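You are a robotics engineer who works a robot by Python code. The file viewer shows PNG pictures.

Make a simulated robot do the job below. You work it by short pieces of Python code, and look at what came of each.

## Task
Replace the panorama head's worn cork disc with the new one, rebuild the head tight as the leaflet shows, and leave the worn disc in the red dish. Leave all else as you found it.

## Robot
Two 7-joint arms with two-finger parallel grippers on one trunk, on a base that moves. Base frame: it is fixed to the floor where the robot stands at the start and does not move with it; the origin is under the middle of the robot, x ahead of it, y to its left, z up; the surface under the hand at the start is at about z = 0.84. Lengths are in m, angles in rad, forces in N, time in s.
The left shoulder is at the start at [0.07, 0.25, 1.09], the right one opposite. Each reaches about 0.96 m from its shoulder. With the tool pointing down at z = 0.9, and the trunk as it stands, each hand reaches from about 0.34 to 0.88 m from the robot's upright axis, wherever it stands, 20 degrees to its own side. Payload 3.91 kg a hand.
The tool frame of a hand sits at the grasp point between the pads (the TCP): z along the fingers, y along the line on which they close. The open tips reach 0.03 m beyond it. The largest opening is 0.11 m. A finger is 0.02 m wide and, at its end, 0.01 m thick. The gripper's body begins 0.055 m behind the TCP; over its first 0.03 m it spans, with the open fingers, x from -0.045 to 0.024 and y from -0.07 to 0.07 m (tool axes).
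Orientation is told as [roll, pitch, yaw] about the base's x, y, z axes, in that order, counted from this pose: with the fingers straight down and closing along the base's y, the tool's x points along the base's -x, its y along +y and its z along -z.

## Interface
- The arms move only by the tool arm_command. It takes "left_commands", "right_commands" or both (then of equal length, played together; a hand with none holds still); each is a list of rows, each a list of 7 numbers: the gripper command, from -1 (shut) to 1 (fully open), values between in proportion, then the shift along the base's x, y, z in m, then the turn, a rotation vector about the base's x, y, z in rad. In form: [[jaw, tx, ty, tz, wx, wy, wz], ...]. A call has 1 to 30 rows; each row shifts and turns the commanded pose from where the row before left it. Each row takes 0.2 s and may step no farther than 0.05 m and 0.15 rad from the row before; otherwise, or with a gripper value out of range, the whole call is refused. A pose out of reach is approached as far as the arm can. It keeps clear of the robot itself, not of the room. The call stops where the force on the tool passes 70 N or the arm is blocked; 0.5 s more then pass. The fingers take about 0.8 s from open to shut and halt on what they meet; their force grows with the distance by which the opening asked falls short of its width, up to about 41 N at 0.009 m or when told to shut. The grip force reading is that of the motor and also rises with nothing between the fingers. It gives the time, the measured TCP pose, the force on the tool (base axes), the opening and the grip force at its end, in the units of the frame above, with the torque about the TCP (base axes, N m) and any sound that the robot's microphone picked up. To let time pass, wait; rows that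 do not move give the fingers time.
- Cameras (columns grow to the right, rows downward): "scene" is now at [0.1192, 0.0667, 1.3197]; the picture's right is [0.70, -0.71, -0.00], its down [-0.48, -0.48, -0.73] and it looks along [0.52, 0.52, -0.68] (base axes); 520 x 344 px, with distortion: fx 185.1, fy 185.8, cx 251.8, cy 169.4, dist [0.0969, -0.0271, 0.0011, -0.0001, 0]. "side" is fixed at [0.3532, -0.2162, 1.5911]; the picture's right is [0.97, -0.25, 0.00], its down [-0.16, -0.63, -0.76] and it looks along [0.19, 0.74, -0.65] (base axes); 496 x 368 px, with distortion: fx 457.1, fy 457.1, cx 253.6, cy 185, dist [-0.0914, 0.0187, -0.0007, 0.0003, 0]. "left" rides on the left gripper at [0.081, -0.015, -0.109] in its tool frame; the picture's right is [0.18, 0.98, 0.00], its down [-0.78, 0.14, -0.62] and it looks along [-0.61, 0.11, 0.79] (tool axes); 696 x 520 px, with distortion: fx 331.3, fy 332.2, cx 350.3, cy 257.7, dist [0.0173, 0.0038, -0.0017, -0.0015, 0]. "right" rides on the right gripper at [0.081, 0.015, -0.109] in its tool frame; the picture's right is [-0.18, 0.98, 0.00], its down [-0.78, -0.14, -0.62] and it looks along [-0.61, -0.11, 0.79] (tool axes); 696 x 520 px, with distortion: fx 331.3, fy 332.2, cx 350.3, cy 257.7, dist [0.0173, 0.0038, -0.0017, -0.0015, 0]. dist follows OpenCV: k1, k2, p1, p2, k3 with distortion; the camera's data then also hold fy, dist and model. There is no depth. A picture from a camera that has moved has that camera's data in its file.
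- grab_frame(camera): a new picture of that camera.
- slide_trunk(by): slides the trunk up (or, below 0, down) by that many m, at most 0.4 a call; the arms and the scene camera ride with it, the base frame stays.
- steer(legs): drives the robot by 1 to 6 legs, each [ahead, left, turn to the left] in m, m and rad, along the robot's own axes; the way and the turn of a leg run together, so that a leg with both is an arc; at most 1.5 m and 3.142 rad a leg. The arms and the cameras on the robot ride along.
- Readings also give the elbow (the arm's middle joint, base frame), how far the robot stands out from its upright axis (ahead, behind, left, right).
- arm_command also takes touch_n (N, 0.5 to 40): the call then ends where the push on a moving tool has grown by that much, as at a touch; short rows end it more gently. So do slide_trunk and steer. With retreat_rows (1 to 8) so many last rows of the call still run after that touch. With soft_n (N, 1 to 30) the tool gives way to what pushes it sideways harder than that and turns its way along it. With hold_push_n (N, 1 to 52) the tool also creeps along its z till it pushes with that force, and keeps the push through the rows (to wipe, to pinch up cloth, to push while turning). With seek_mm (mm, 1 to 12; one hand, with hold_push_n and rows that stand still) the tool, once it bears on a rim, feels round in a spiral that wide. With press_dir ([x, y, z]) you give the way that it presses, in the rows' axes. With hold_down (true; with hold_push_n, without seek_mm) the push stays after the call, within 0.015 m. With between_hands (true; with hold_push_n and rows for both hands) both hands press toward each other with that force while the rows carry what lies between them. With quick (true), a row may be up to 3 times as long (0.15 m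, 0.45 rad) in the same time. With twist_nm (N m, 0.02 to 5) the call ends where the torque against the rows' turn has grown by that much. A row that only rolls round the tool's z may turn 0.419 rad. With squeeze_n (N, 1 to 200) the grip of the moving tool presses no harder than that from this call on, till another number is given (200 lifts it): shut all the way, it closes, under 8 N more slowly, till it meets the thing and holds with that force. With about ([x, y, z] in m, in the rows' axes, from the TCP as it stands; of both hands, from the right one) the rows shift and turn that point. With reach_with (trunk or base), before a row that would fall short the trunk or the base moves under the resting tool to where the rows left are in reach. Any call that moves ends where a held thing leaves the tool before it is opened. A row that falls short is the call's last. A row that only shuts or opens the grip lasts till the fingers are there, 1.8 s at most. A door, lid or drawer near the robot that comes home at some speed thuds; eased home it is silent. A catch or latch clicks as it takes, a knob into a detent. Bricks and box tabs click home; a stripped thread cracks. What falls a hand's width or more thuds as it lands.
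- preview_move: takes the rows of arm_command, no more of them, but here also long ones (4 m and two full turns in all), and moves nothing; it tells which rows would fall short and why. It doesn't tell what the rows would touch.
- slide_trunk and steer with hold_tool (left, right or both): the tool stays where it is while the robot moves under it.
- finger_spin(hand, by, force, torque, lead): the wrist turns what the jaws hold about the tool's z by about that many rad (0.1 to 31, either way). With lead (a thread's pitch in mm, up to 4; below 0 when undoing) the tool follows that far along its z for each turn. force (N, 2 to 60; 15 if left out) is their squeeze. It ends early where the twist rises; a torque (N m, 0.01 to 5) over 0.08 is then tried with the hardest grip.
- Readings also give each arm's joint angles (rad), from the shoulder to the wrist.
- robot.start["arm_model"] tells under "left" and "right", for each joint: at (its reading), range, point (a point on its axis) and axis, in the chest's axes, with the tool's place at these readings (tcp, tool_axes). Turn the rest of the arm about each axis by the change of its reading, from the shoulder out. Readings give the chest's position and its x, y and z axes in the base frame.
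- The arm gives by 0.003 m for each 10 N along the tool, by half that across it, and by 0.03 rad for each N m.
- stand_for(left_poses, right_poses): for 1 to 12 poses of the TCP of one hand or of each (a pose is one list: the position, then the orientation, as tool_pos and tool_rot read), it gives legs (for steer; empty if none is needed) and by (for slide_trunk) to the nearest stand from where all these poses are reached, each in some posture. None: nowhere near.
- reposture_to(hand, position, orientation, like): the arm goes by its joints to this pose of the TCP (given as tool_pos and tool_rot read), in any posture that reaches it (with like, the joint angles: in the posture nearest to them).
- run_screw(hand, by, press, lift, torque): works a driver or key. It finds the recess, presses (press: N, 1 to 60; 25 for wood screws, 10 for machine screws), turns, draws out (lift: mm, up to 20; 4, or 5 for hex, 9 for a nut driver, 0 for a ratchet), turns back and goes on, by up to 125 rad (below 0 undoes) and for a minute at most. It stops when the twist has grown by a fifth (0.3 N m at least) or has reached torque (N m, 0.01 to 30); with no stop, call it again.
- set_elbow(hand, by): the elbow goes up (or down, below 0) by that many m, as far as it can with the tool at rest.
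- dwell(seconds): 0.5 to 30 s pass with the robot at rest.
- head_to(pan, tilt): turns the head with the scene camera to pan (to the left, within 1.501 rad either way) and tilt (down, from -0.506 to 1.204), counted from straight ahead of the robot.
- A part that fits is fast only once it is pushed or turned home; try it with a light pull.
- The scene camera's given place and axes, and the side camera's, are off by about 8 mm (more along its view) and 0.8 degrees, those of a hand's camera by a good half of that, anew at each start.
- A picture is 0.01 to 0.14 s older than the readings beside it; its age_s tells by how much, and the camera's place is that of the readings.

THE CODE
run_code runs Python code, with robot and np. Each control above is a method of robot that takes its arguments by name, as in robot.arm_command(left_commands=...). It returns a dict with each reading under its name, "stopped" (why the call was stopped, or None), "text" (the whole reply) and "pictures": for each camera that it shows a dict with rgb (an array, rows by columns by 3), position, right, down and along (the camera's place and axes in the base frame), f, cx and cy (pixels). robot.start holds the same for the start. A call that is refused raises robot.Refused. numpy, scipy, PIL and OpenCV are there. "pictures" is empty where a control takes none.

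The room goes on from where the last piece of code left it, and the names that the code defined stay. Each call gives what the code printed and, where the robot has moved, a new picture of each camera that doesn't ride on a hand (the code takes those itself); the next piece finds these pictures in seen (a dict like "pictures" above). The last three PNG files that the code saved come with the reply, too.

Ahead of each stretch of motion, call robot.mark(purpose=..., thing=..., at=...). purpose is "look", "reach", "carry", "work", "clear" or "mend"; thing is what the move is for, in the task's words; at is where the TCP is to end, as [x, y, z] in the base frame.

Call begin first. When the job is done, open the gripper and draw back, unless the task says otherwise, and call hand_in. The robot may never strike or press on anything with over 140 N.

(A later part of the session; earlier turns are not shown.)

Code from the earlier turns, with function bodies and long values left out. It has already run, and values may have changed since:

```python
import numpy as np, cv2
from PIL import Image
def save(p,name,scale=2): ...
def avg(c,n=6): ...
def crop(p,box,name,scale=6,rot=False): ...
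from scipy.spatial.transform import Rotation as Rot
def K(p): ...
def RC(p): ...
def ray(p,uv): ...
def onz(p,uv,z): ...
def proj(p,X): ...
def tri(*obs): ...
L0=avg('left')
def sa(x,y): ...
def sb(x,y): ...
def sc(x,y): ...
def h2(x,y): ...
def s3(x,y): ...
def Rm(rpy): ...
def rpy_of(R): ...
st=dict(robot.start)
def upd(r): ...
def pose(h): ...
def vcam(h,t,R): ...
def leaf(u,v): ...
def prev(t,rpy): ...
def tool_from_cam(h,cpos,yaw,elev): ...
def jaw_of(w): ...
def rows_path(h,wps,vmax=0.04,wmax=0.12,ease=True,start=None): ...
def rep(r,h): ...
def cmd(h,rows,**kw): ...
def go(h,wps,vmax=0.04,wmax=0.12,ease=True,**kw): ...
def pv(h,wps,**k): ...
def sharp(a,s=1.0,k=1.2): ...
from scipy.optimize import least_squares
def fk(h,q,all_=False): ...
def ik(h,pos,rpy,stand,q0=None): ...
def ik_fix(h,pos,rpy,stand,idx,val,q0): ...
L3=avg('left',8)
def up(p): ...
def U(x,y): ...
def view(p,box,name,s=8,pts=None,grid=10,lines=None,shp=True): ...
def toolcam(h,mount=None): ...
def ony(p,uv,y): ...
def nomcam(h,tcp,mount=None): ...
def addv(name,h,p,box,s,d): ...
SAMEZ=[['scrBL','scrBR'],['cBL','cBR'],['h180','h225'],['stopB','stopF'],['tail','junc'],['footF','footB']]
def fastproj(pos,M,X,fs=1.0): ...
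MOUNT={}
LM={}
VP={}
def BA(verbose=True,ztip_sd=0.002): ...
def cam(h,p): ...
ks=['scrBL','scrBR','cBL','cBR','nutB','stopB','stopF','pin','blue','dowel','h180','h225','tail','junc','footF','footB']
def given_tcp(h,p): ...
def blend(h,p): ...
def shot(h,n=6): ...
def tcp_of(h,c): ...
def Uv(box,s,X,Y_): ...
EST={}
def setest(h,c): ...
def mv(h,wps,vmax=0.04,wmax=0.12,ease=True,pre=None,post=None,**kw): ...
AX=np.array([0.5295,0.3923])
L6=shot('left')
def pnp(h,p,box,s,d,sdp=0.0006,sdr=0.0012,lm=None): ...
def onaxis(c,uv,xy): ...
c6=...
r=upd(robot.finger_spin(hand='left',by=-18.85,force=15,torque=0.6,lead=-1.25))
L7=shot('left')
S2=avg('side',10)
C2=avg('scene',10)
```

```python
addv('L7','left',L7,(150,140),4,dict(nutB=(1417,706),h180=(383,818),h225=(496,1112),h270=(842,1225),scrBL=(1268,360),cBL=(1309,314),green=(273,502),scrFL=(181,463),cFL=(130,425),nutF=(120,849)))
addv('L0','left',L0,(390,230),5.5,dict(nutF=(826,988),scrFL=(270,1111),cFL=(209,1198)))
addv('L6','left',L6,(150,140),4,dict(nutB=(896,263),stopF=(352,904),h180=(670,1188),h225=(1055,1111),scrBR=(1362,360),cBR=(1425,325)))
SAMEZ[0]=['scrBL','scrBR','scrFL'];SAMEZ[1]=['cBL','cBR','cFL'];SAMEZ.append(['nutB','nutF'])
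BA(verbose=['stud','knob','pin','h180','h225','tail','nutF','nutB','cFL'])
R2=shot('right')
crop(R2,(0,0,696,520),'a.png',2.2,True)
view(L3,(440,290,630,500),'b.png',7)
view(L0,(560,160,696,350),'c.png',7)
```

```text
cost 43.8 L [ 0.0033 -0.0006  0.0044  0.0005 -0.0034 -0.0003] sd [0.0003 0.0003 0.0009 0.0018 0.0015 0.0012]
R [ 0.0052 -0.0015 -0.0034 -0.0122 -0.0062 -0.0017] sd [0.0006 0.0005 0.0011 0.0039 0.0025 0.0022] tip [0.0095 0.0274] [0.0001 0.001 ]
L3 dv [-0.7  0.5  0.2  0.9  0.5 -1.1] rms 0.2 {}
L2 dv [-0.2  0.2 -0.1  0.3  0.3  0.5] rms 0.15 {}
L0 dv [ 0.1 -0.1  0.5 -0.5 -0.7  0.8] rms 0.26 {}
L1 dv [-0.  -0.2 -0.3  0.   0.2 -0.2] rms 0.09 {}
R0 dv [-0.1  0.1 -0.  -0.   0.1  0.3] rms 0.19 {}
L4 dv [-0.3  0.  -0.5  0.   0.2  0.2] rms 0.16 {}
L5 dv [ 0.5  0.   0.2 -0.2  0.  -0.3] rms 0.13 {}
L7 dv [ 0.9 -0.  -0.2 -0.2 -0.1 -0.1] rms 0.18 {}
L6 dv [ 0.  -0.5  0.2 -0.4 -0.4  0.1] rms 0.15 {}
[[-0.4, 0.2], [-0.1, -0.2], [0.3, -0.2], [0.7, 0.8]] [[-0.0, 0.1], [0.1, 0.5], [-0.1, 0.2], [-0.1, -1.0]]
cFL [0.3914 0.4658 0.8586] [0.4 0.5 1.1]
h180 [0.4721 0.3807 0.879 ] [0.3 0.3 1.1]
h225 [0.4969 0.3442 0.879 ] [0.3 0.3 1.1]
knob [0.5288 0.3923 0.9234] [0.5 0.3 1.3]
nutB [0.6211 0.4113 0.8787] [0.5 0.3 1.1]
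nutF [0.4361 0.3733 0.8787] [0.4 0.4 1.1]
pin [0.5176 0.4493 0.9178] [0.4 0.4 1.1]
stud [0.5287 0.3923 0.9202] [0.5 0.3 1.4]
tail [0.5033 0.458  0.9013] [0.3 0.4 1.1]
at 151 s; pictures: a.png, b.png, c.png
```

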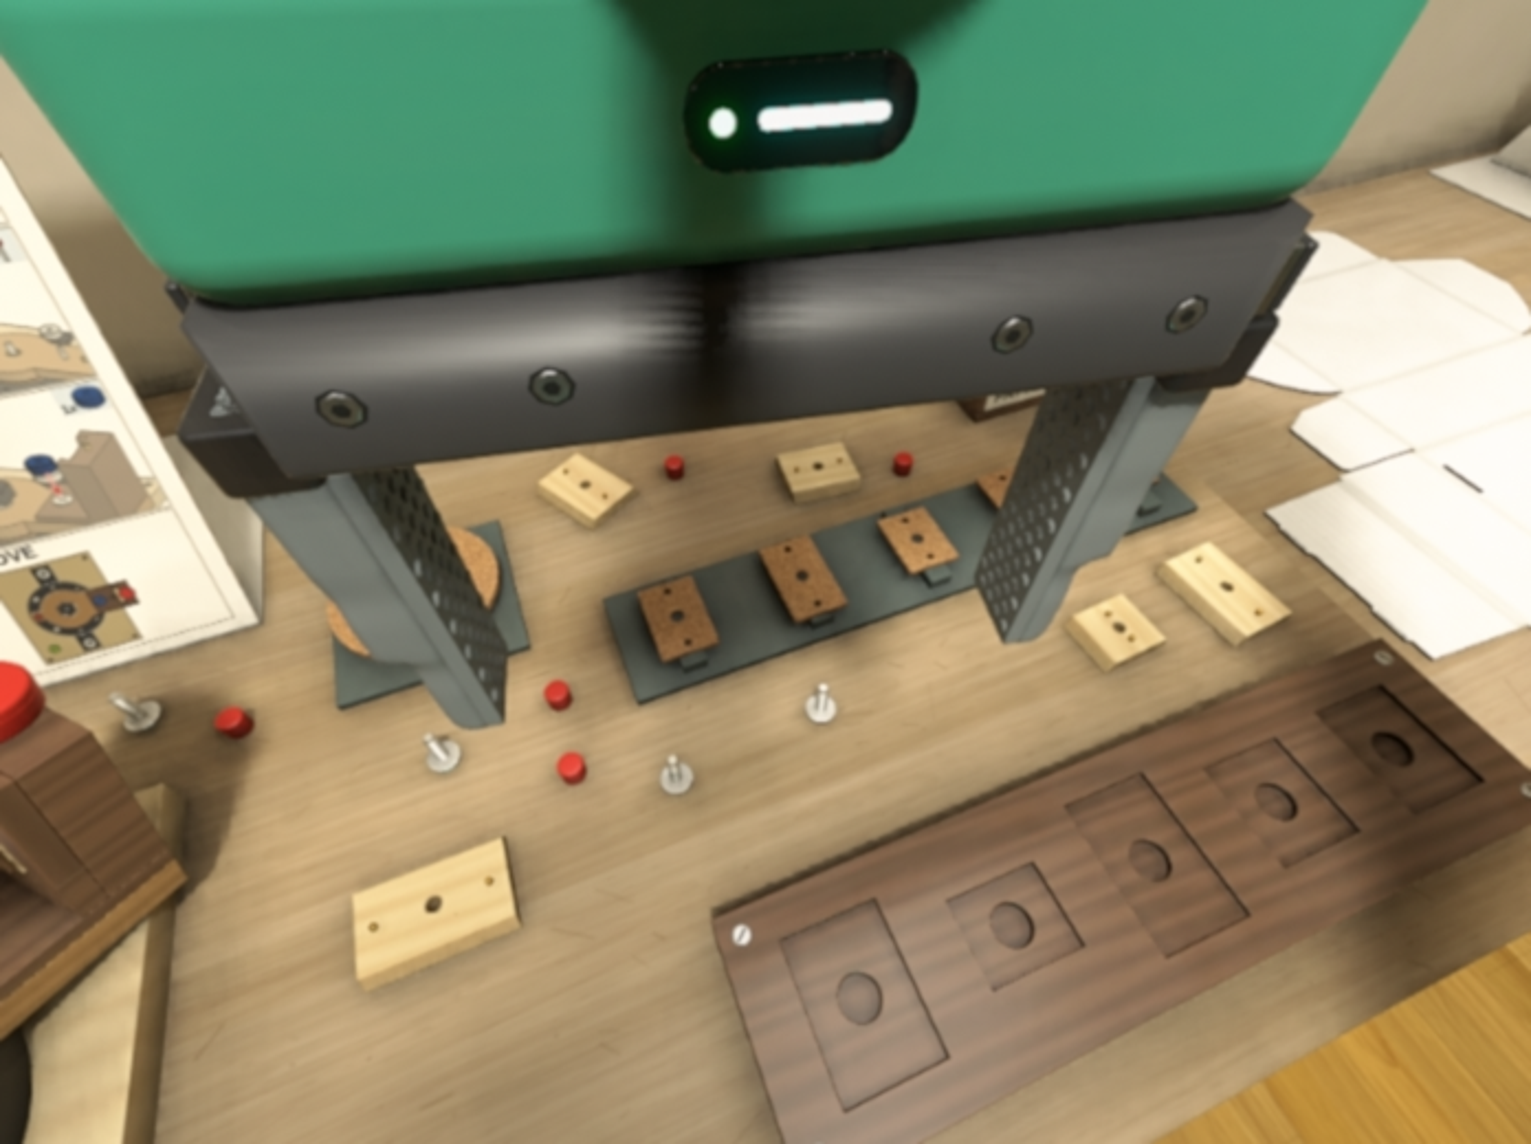

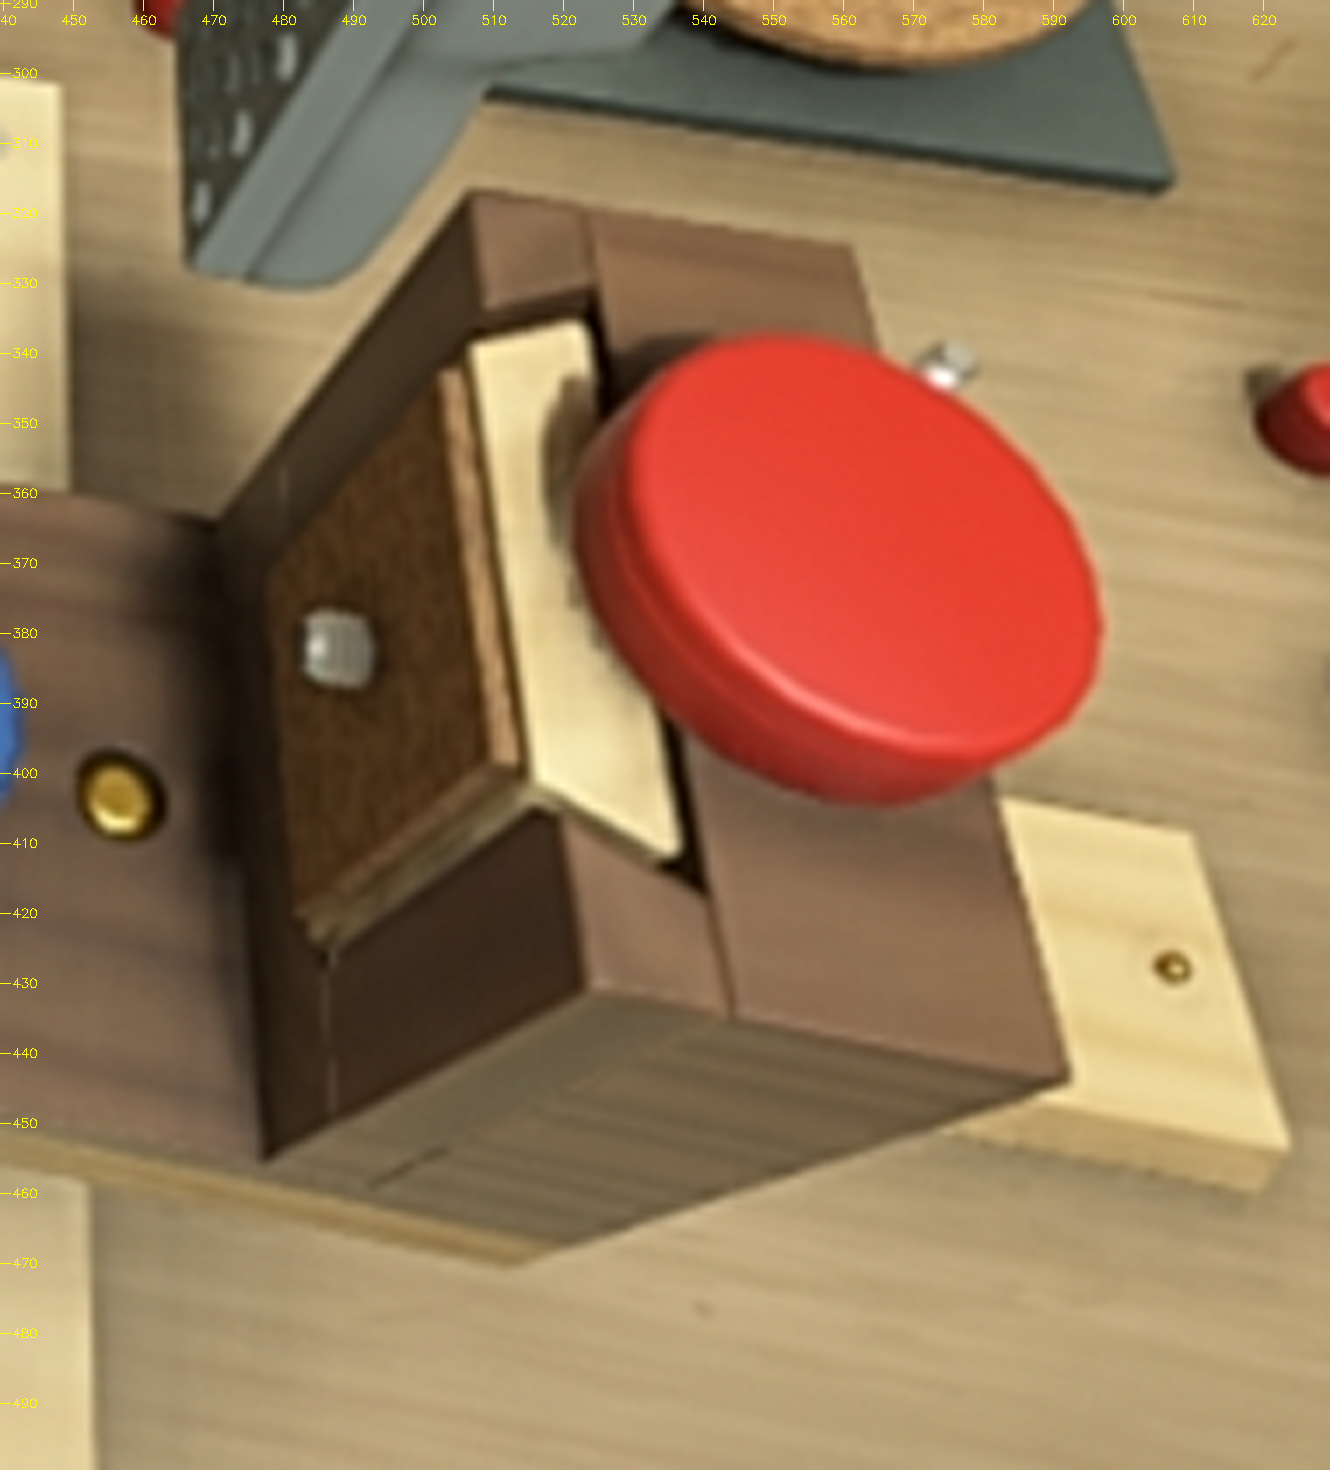

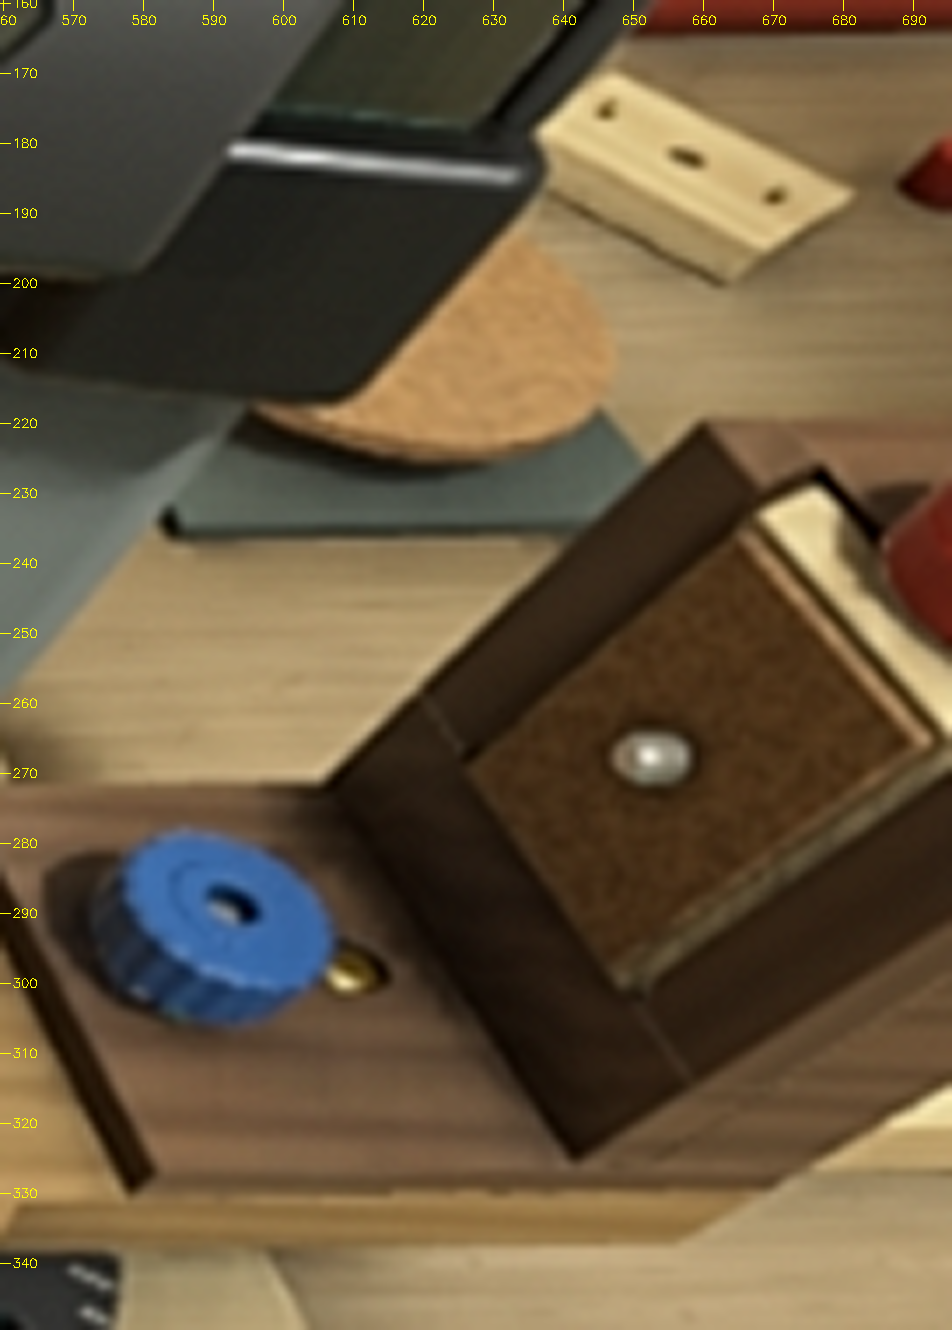

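```python
AX=(LM['knob'][:2]+(LM['nutF'][:2]+LM['nutB'][:2])/2)/2;d=LM['nutB']-LM['nutF'];Y=float(np.arctan2(d[1],d[0]));print(AX,Y)
RH=Rot.from_euler('z',Y).as_matrix();OH=np.array([*AX,0])
def toH(X): return (np.array(X)-OH)@RH
def frH(x): return np.array(x)@RH.T+OH
def onplane(c,uv,P0,n):
    d=ray(c,uv);o=np.array(c['position']);return o+d*((np.array(P0)-o)@n)/(d@n)
for k in ['tail','junc','footF','footB','blue','dowel','pin','stopF','stopB','h180','h225','cFL','cBL','cBR','nutF','green']: print(k,toH(LM[k]))
B=(440,290)
for n,q,xs in [('topInF',(586,990),-.032),('topOutF',(1073,1083),-.032),('baseInF',(263,1160),-.032),('armTopEndF',(562,1248),-.032),('armBotEndF',(513,1270),-.032),('topInB',(470,187),.032),('topOutB',(851,244),.032),('baseInB',(215,515),.032),('redtop',(868,540),0),('screwtip',(318,649),0)]:
    print(n,toH(onplane(VP['L3'],Uv(B,7,*q),frH([xs,0,0]),RH[:,0])))
B=(560,160)
for n,q,xs in [('baseInF',(577,1160),-.032),('armTopEndF',(770,1192),-.032),('armBotEndF',(683,1243),-.032),('topInB',(706,421),.032),('baseInB',(325,785),.032),('screwtip',(652,757),0)]:
    print('L0',n,toH(onplane(VP['L0'],Uv(B,7,*q),frH([xs,0,0]),RH[:,0])))
view(L7,(380,300,696,520),'a.png',5)
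view(R2,(0,280,130,520),'b.png',6)
```

```text
[0.5287 0.3923] 0.20294372398367858
tail [-0.0117  0.0695  0.9013]
junc [-0.0319 -0.0353  0.9013]
footF [-0.0317 -0.0502  0.9089]
footB [ 0.0318 -0.0503  0.9089]
blue [ 0.0004 -0.0659  0.9249]
dowel [-0.     -0.0917  0.9087]
pin [0.0007 0.0581 0.9178]
stopF [-0.0407  0.0409  0.8958]
stopB [0.0412 0.0408 0.8958]
h180 [-0.0578  0.0001  0.879 ]
h225 [-0.0409 -0.0407  0.879 ]
cFL [-0.1196  0.0997  0.8586]
cBL [0.1199 0.0998 0.8587]
cBR [ 0.1196 -0.0998  0.8587]
nutF [-0.0945  0.      0.8787]
green [-0.0847  0.0679  0.8692]
topInF [-0.032  -0.1025  0.9864]
topOutF [-0.032 -0.133  0.987]
baseInF [-0.032  -0.1022  0.9143]
armTopEndF [-0.032  -0.1328  0.9033]
armBotEndF [-0.032  -0.1338  0.8886]
topInB [ 0.032  -0.1033  0.9852]
topOutB [ 0.032  -0.1341  0.9852]
baseInB [ 0.032  -0.1031  0.9101]
redtop [ 0.     -0.1232  0.9962]
screwtip [ 0.     -0.0966  0.9576]
L0 baseInF [-0.032  -0.1015  0.9129]
L0 armTopEndF [-0.032  -0.1335  0.9029]
L0 armBotEndF [-0.032  -0.1337  0.8871]
L0 topInB [ 0.032  -0.1037  0.9845]
L0 baseInB [ 0.032  -0.1047  0.9082]
L0 screwtip [ 0.     -0.0975  0.9582]
at 151 s; pictures: a.png, b.png
```

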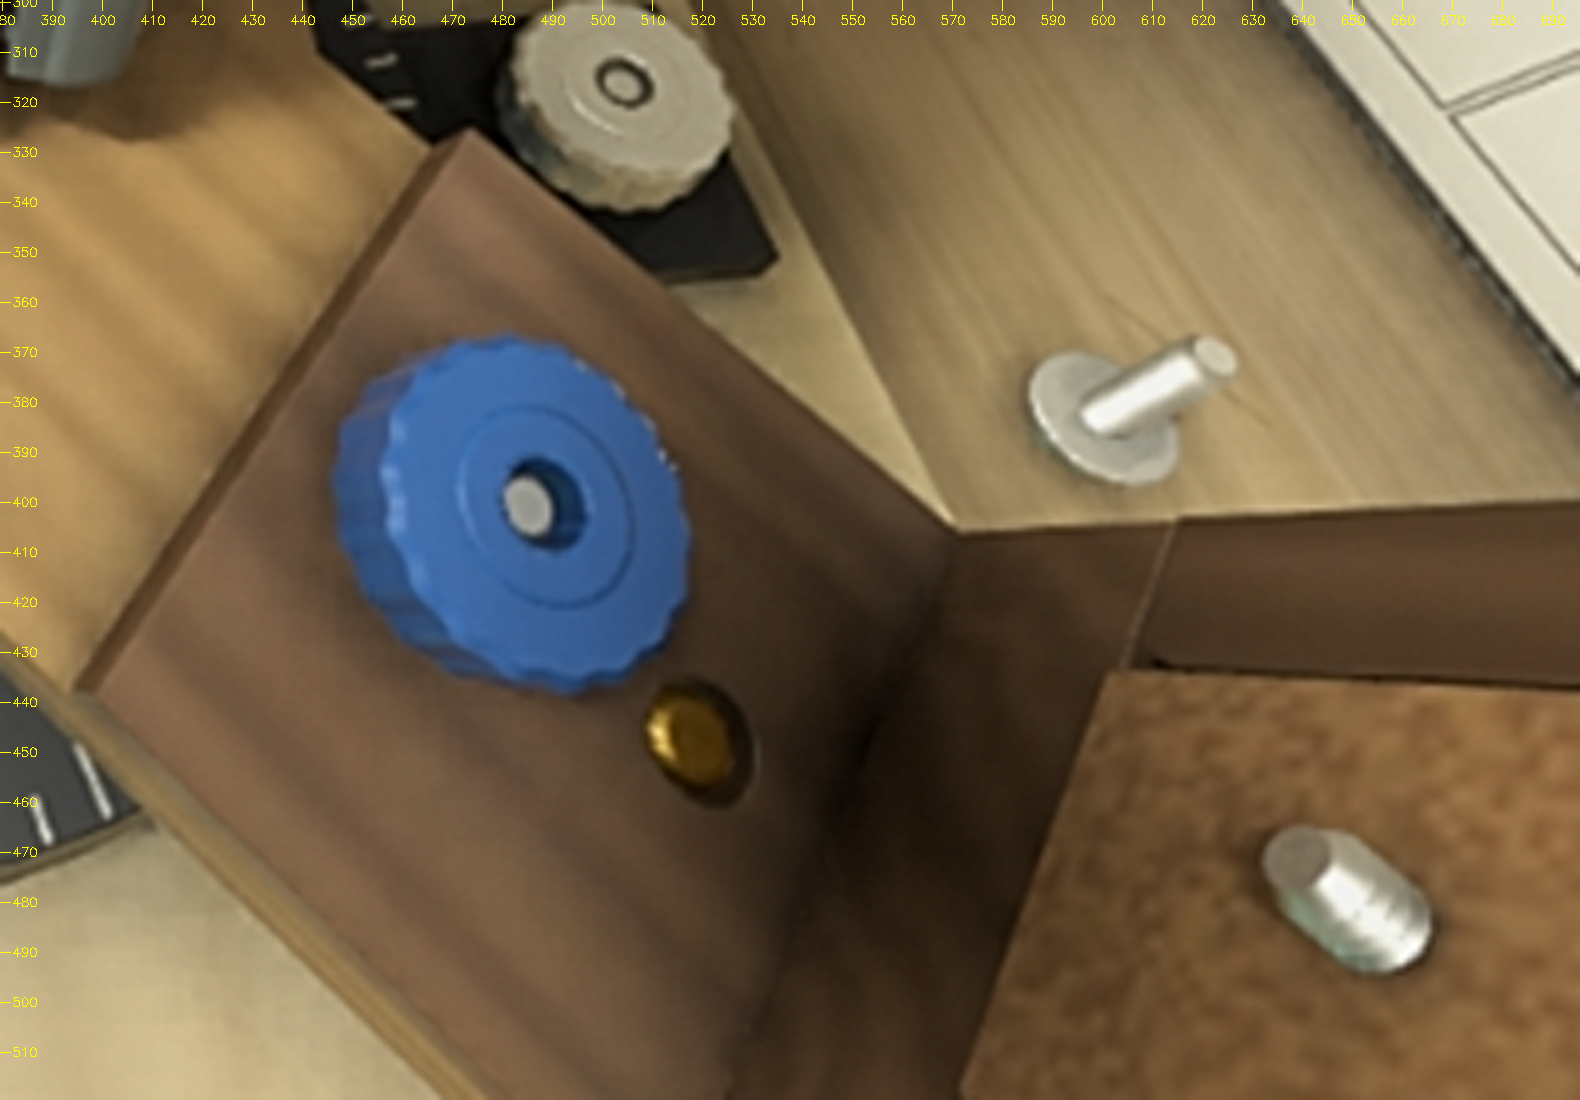

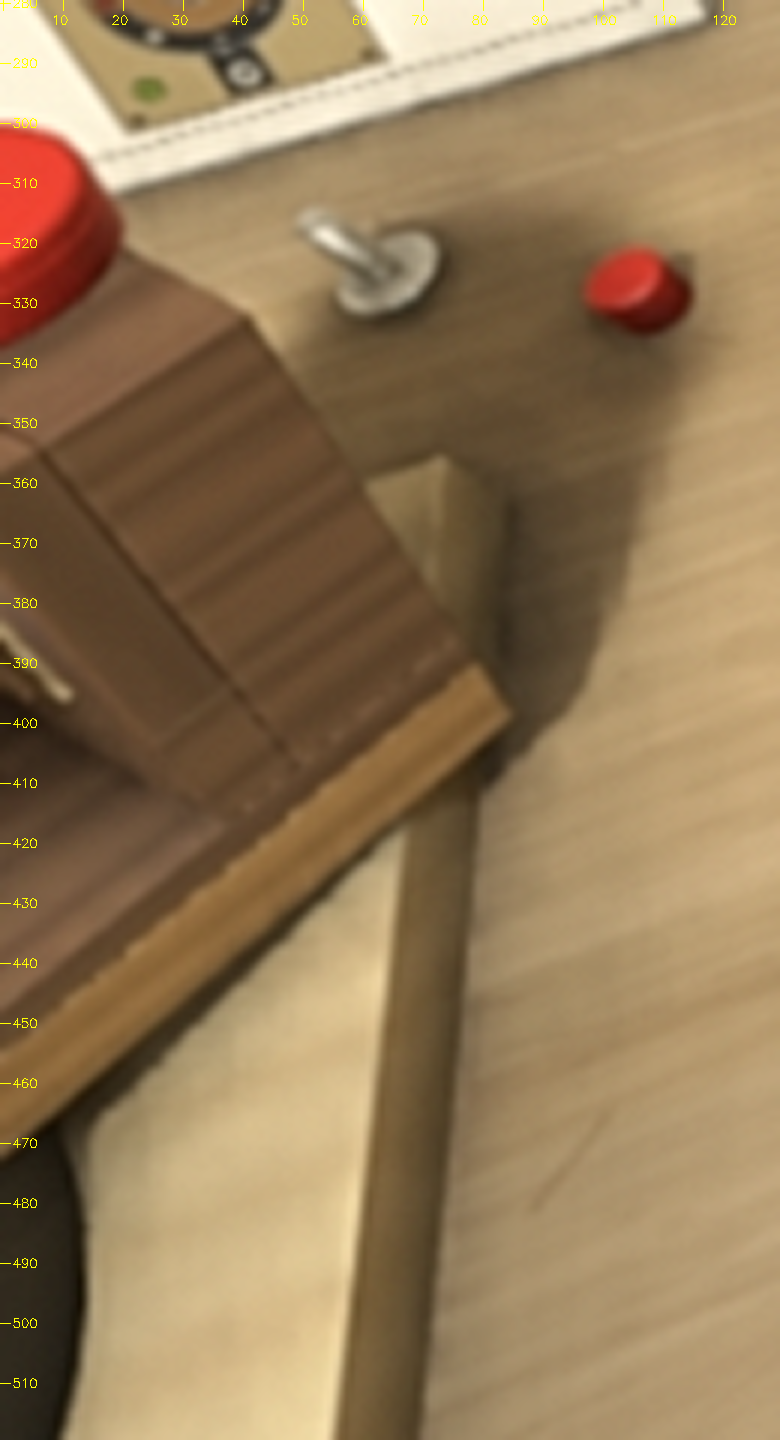

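```python
ARM=dict(tail=(-.0118,.0697,.9013),tailB=(.0118,.0697,.9013),tailbot=(-.0118,.0697,.8873),junc=(-.032,-.0355,.9013),juncB=(.032,-.0355,.9013),footF=(-.032,-.0502,.9091),footB=(.032,-.0502,.9091),blue=(0,-.066,.925),dowel=(0,-.0917,.9087),pin=(0,.058,.9178),
 topInF=(-.032,-.1032,.9853),topOutF=(-.032,-.134,.9853),topInB=(.032,-.1032,.9853),topOutB=(.032,-.134,.9853),baseInF=(-.032,-.1035,.9091),baseInB=(.032,-.1035,.9091),
 endTopF=(-.032,-.134,.9013),endBotF=(-.032,-.134,.8873),endTopB=(.032,-.134,.9013),endBotB=(.032,-.134,.8873),screw=(0,-.097,.958),red=(0,-.1232,.9962))
ARM={k:np.array(v) for k,v in ARM.items()}
PV=np.array([0,0,.8943])
def armX(x,pt):  # x: shift(3) in head frame, yaw, tilt about x, tilt about y
    R=Rot.from_euler('z',x[3]).as_matrix()@Rot.from_euler('xy',x[4:6]).as_matrix()
    return frH((np.array(pt)-PV)@R.T+PV+x[:3])
def armR(x): return RH@Rot.from_euler('z',x[3]).as_matrix()@Rot.from_euler('xy',x[4:6]).as_matrix()
def fitarm(obs,x0):
    f=lambda x:np.concatenate([(proj(c,armX(x,ARM[k]))[0]-np.array(uv))*w for c,k,uv,w in obs])
    s=least_squares(f,x0,x_scale=.001);print('arm',s.x);print({o[1]:(e/o[3]).round(1).tolist() for o,e in zip(obs,s.fun.reshape(-1,2))});return s.x
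c7=VP['L7'];cr=cam('right',R2)
obs=[(c7,k,Uv((150,140),4,*q),1) for k,q in dict(tail=(346,378),junc=(872,1098),footF=(998,1182),footB=(1297,745),juncB=(1174,685)).items()]
obs+=[(c7,k,Uv((380,300),5,*q),1) for k,q in dict(blue=(545,504),dowel=(697,738),baseInB=(960,534),screw=(1297,860)).items()]
obs+=[(cr,k,Uv((0,280),6,*q),.3) for k,q in dict(topOutF=(248,316),endTopF=(474,661),endBotF=(512,714),baseInF=(205,830)).items()]
xa=fitarm(obs,np.array([0,0,.013,.65,.28,0]))
for k in ['endBotF','endBotB','topOutF','topOutB','pin','red']: print(k,armX(xa,ARM[k]),toH(armX(xa,ARM[k])))
print('hole bottom',toH(armX(xa,(0,0,.8873))),'hole top',toH(armX(xa,(0,0,.9013))))
print('left tcp',*tcp_of('left',c7),toH(tcp_of('left',c7)[0]))
t,r_=tcp_of('left',c7);Rl=Rm(r_)
nA=armR(xa)[:,2];P0=armX(xa,(0,0,.9013))
for sx in (-.0095,.0095):
  for sy in (-.0265,-.0185,.0185,.0265): print('tip above arm',sx,sy,round(((t+Rl@np.array([sx,sy,.0275]))-P0)@nA*1000,1))
print('knob top',onaxis(c7,Uv((150,140),4,791,475),t[:2]))
for q in [(681,680),(720,733),(787,749),(850,730),(887,690)]: print('washer rim',((onplane(c7,Uv((150,140),4,*q),P0,nA)-P0)@armR(xa)))
```

```text
arm [ 0.0024 -0.0005  0.0098  0.7554  0.2623 -0.0464]
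{'tail': [-2.3, -0.8], 'junc': [0.5, 1.7], 'footF': [0.6, -3.1], 'footB': [0.3, 0.3], 'juncB': [0.3, 0.5], 'blue': [0.9, 0.6], 'dowel': [0.9, 0.6], 'baseInB': [1.0, 1.2], 'screw': [-1.8, -0.4], 'topOutF': [2.6, -1.5], 'endTopF': [-0.6, -1.6], 'endBotF': [0.3, -0.4], 'baseInF': [-4.0, -0.4]}
endBotF [0.6182 0.2943 0.8611] [ 0.068  -0.114   0.8611]
endBotB [0.655  0.3466 0.8641] [ 0.1145 -0.0702  0.8641]
topOutF [0.6365 0.2761 0.9557] [ 0.0822 -0.1355  0.9557]
topOutB [0.6733 0.3284 0.9586] [ 0.1287 -0.0917  0.9586]
pin [0.4892 0.4195 0.9418] [-0.0331  0.0346  0.9418]
red [0.6483 0.3061 0.9704] [ 0.0998 -0.1085  0.9704]
hole bottom [0.0013 0.001  0.8973] hole top [ 0.0034 -0.0021  0.9108]
left tcp [0.5293 0.3922 0.9514] [0.0114 0.0044 1.482 ] [ 0.0006 -0.0002  0.9514]
tip above arm -0.0095 -0.0265 15.2
tip above arm -0.0095 -0.0185 13.7
tip above arm -0.0095 0.0185 6.6
tip above arm -0.0095 0.0265 5.1
tip above arm 0.0095 -0.0265 18.5
tip above arm 0.0095 -0.0185 17.0
tip above arm 0.0095 0.0185 9.9
tip above arm 0.0095 0.0265 8.4
knob top [0.5301 0.3923 0.9485]
washer rim [-0.0121  0.0111 -0.    ]
washer rim [-0.0137  0.0032  0.    ]
washer rim [-0.0095 -0.0041  0.    ]
washer rim [-0.0024 -0.0083  0.    ]
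washer rim [ 0.0049 -0.0085  0.    ]
at 151 s; pictures: none, as the robot has not moved
```

```python
print('board side',toH(onaxis(VP['L0'],Uv((390,230),5.5,198,1213),LM['cFL'][:2])))
print('board side R',toH(onaxis(cr,Uv((0,280),6,510,505),LM['cBR'][:2])),toH(onaxis(cr,Uv((0,280),6,443,456),LM['cBR'][:2])))
for q in [(735,692),(752,765)]:
    print('knob lobe',onplane(VP['L5'],Uv((150,140),4,*q),frH([-.0195,0,0]),RH[:,0]))
def ortho(c,p,z,xr,yr,ppm=2000,marks=None):
    xs=np.arange(xr[1],xr[0],-1/ppm);ys=np.arange(yr[1],yr[0],-1/ppm)
    G=np.stack(np.meshgrid(xs,ys,indexing='ij'),-1).reshape(-1,2);X=frH(np.c_[G,np.full(len(G),z)])
    if p['rgb'].shape[0]==520: uv=fastproj(np.array(c['position']),RC(c),X)
    else: uv=proj(c,X)
    uv=uv.reshape(len(xs),len(ys),2).astype(np.float32)
    im=cv2.remap(sharp(p['rgb'],1,.5),uv[...,0],uv[...,1],cv2.INTER_CUBIC)
    stp=0.05 if xr[1]-xr[0]>.2 else 0.01
    for x in np.arange(np.ceil(xr[0]/stp)*stp,xr[1],stp):
        v=int((xr[1]-x)*ppm);cv2.line(im,(0,v),(14,v),(255,255,0),1);cv2.putText(im,'%.2f'%x,(16,v+4),0,.45,(255,255,0),1)
    for y in np.arange(np.ceil(yr[0]/stp)*stp,yr[1],stp):
        v=int((yr[1]-y)*ppm);cv2.line(im,(v,0),(v,14),(255,255,0),1);cv2.putText(im,'%.2f'%y,(v-18,28),0,.45,(255,255,0),1)
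    for ln in marks or []:
        ln=np.atleast_2d(ln);P_=np.c_[(yr[1]-ln[:,1])*ppm,(xr[1]-ln[:,0])*ppm]
        if len(ln)==1: cv2.drawMarker(im,tuple(P_[0].round().astype(int).tolist()),(0,255,255),cv2.MARKER_CROSS,14,1)
        else: cv2.polylines(im,[(P_*16).astype(np.int32)],False,(0,255,255),1,cv2.LINE_AA,4)
    return im
Image.fromarray(ortho(cr,R2,0.843,(-.2,.42),(-.6,0.0),2200)).save('a.png')
Image.fromarray(ortho(VP['L0'],L0,0.843,(-.2,.3),(-.15,0.4),2000)).save('b.png')
```

```text
board side [-0.12    0.0995  0.8469]
board side R [ 0.1186 -0.0987  0.8402] [ 0.1195 -0.0996  0.8599]
knob lobe [0.5094 0.3893 0.9237]
knob lobe [0.5097 0.3878 0.9084]
at 151 s; pictures: a.png, b.png
```

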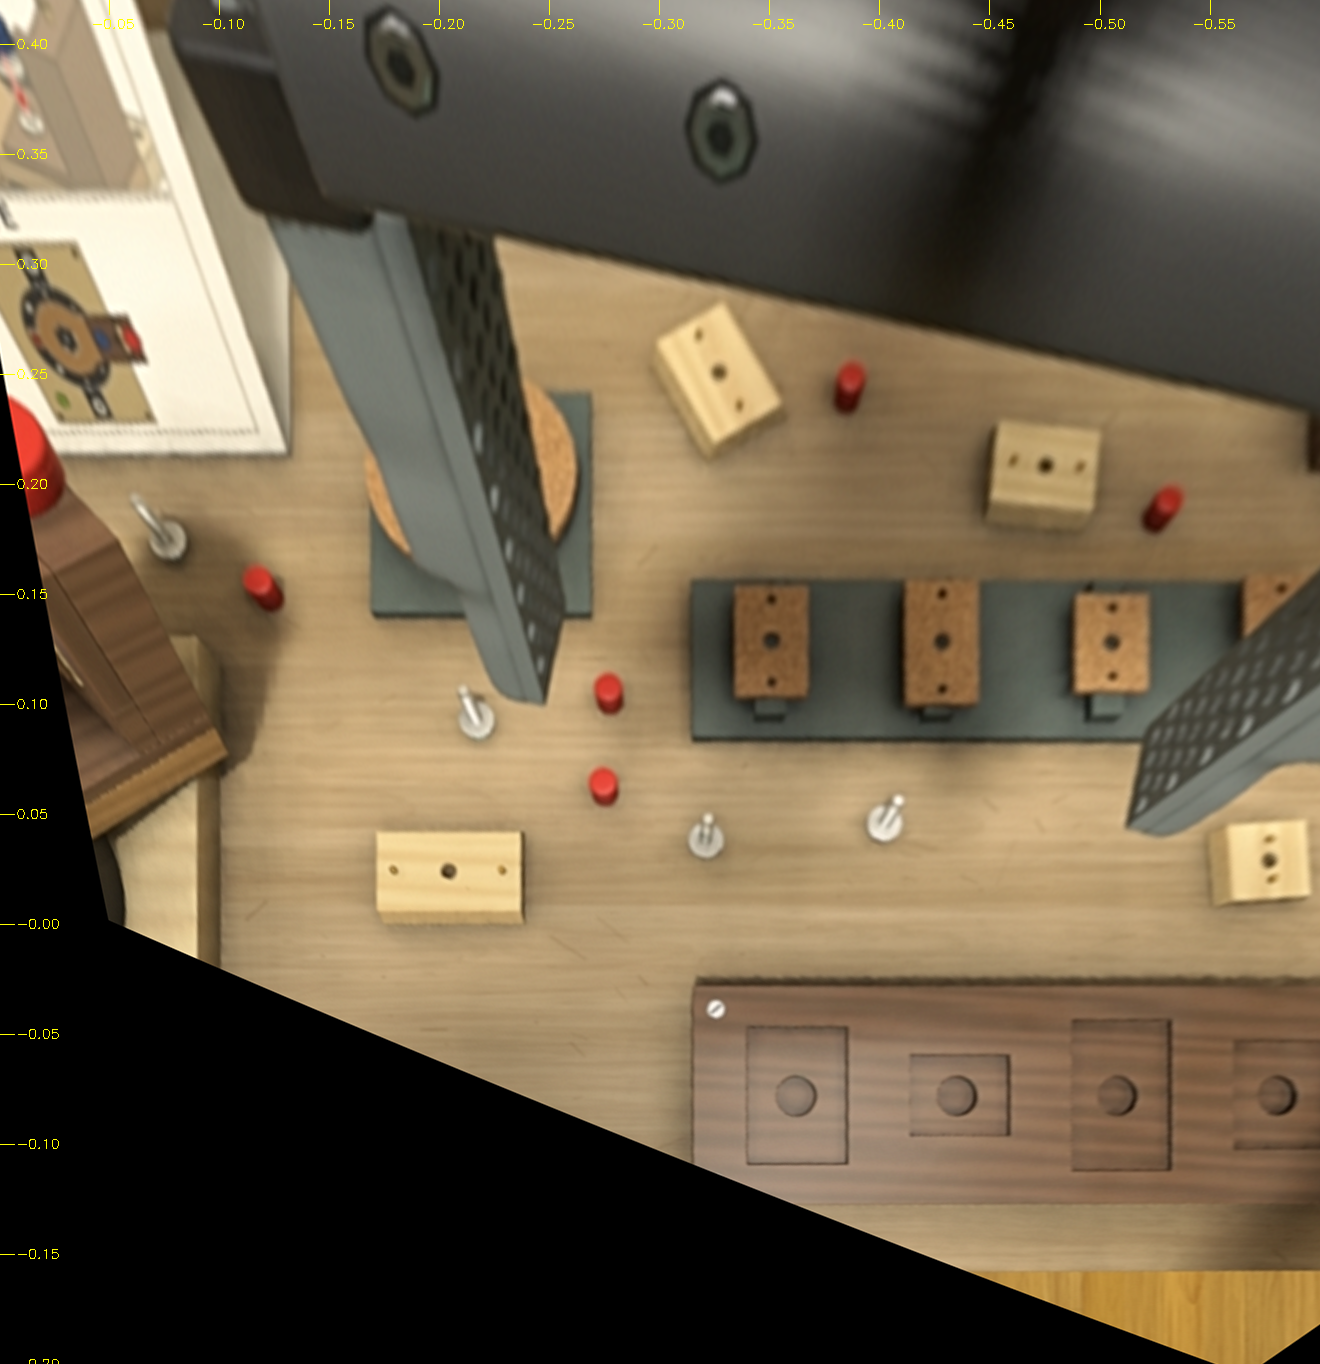

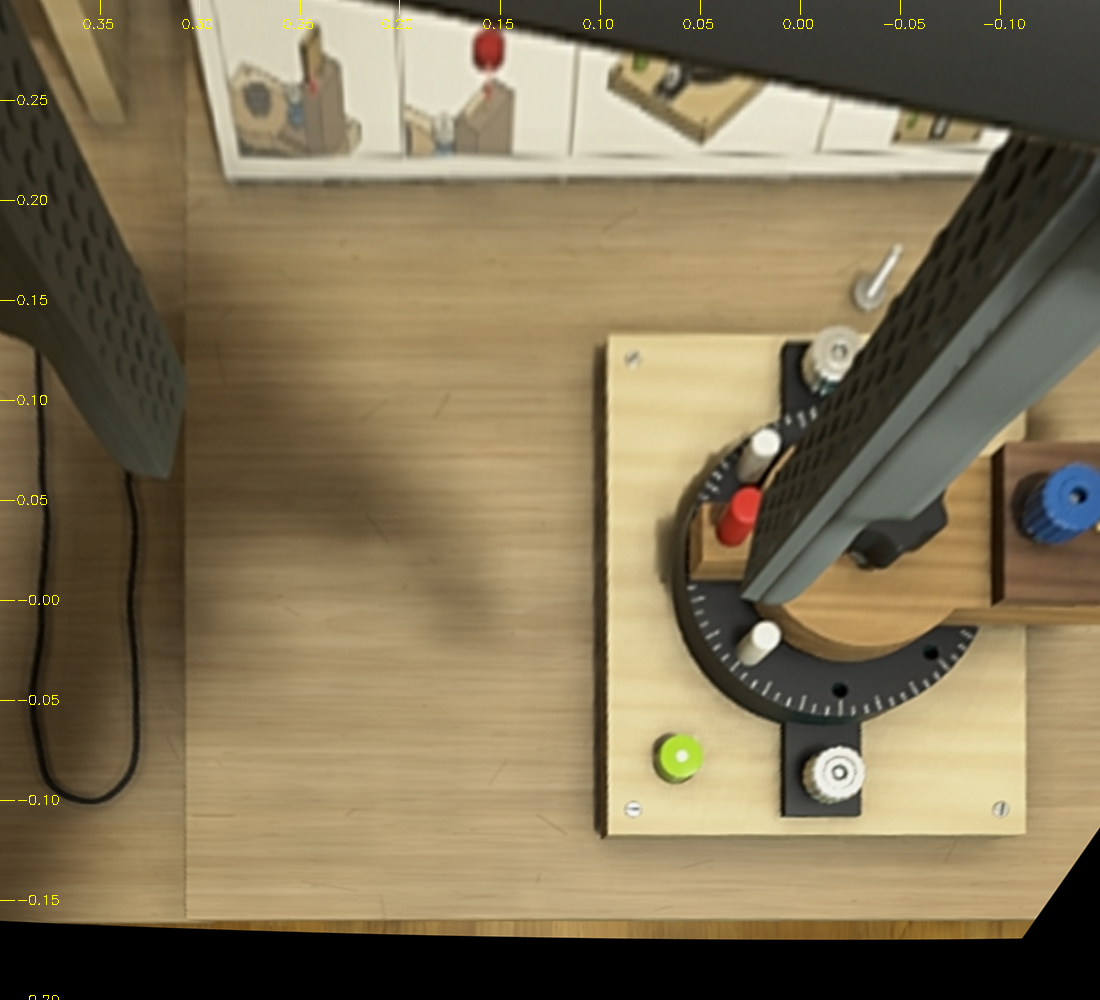

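```python
setest('left',VP['L7'])
KP=frH([0.02,0.165,0])
robot.mark(purpose='carry',thing='star knob',at=[float(KP[0]),float(KP[1]),0.871])
t=EST['left'][0]
mv('left',[(t+[0,0,0.022],None,None),(frH([0.002,0.02,0.995]),[0,0,1.3],None),(frH([0.012,0.11,0.99]),[0,0,0.65],None),(frH([0.02,0.158,0.94]),[0,0,0.27],None),(frH([0.02,0.165,0.882]),[0,0,Y],None)],vmax=0.03)
L8=shot('left');crop(L8,(0,0,696,520),'a.png',2,True)
print(st['left_elbow'],st['left_joint angles'])
```

```text
t 153.9 stop None | pos [0.5145, 0.5601, 0.8842] rot [-0.001, 0.0, 0.209] F [-0.3, -0.3, 0.3] T [0.04, 0.02, 0.02] w 0.043 gf 0.0
    left joints allow a turn about the tool's z of: [3.665, -2.094]
[0.1958, 0.7583, 1.0551] [1.278, 1.316, -1.265, 2.145, 1.52, -1.627, 0.82]
at 154 s; pictures: scene, side, a.png
```

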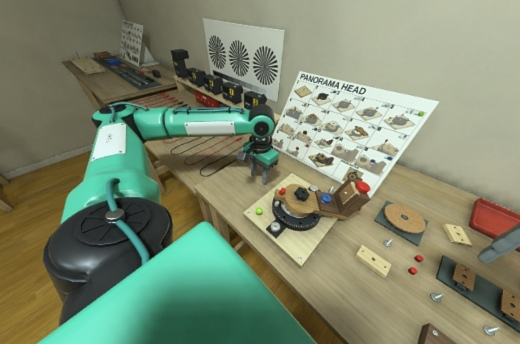

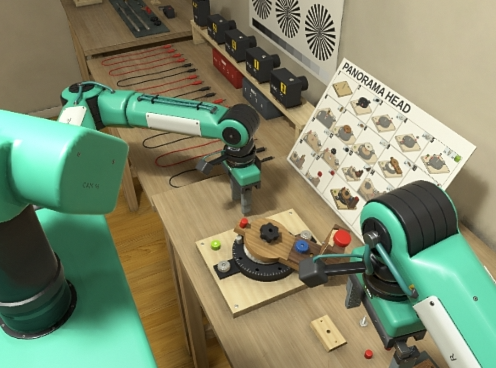

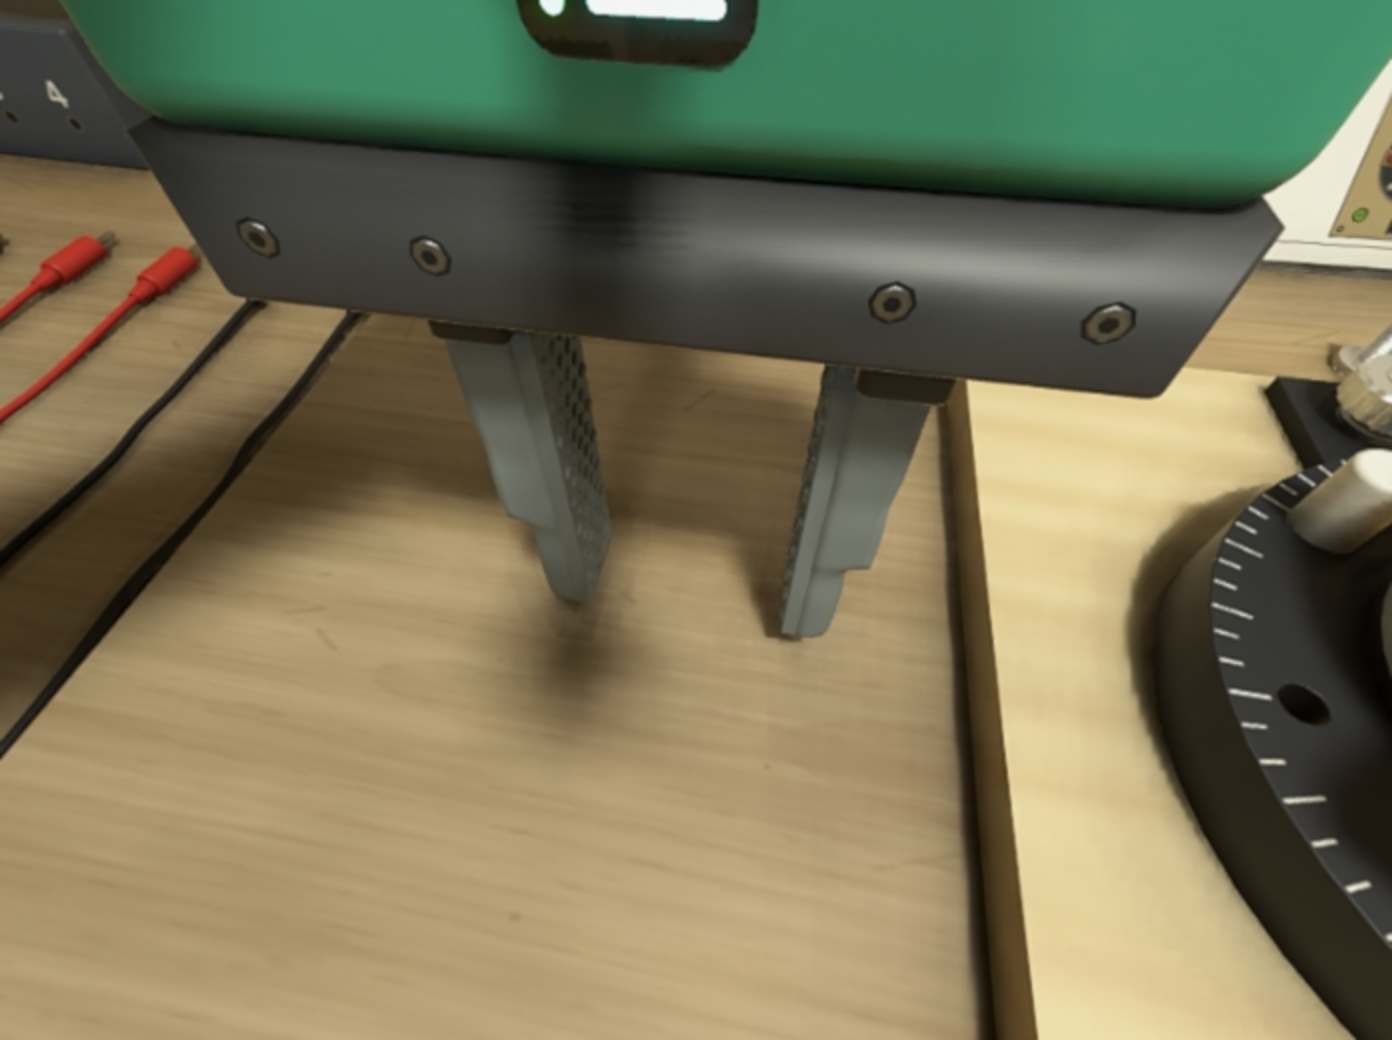

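```python
S3=avg('side',10);C3=avg('scene',10)
crop(S3,(185,170,385,330),'a.png',7.5)
crop(C3,(240,140,400,270),'b.png',9)
```

```text
at 154 s; pictures: a.png, b.png
```

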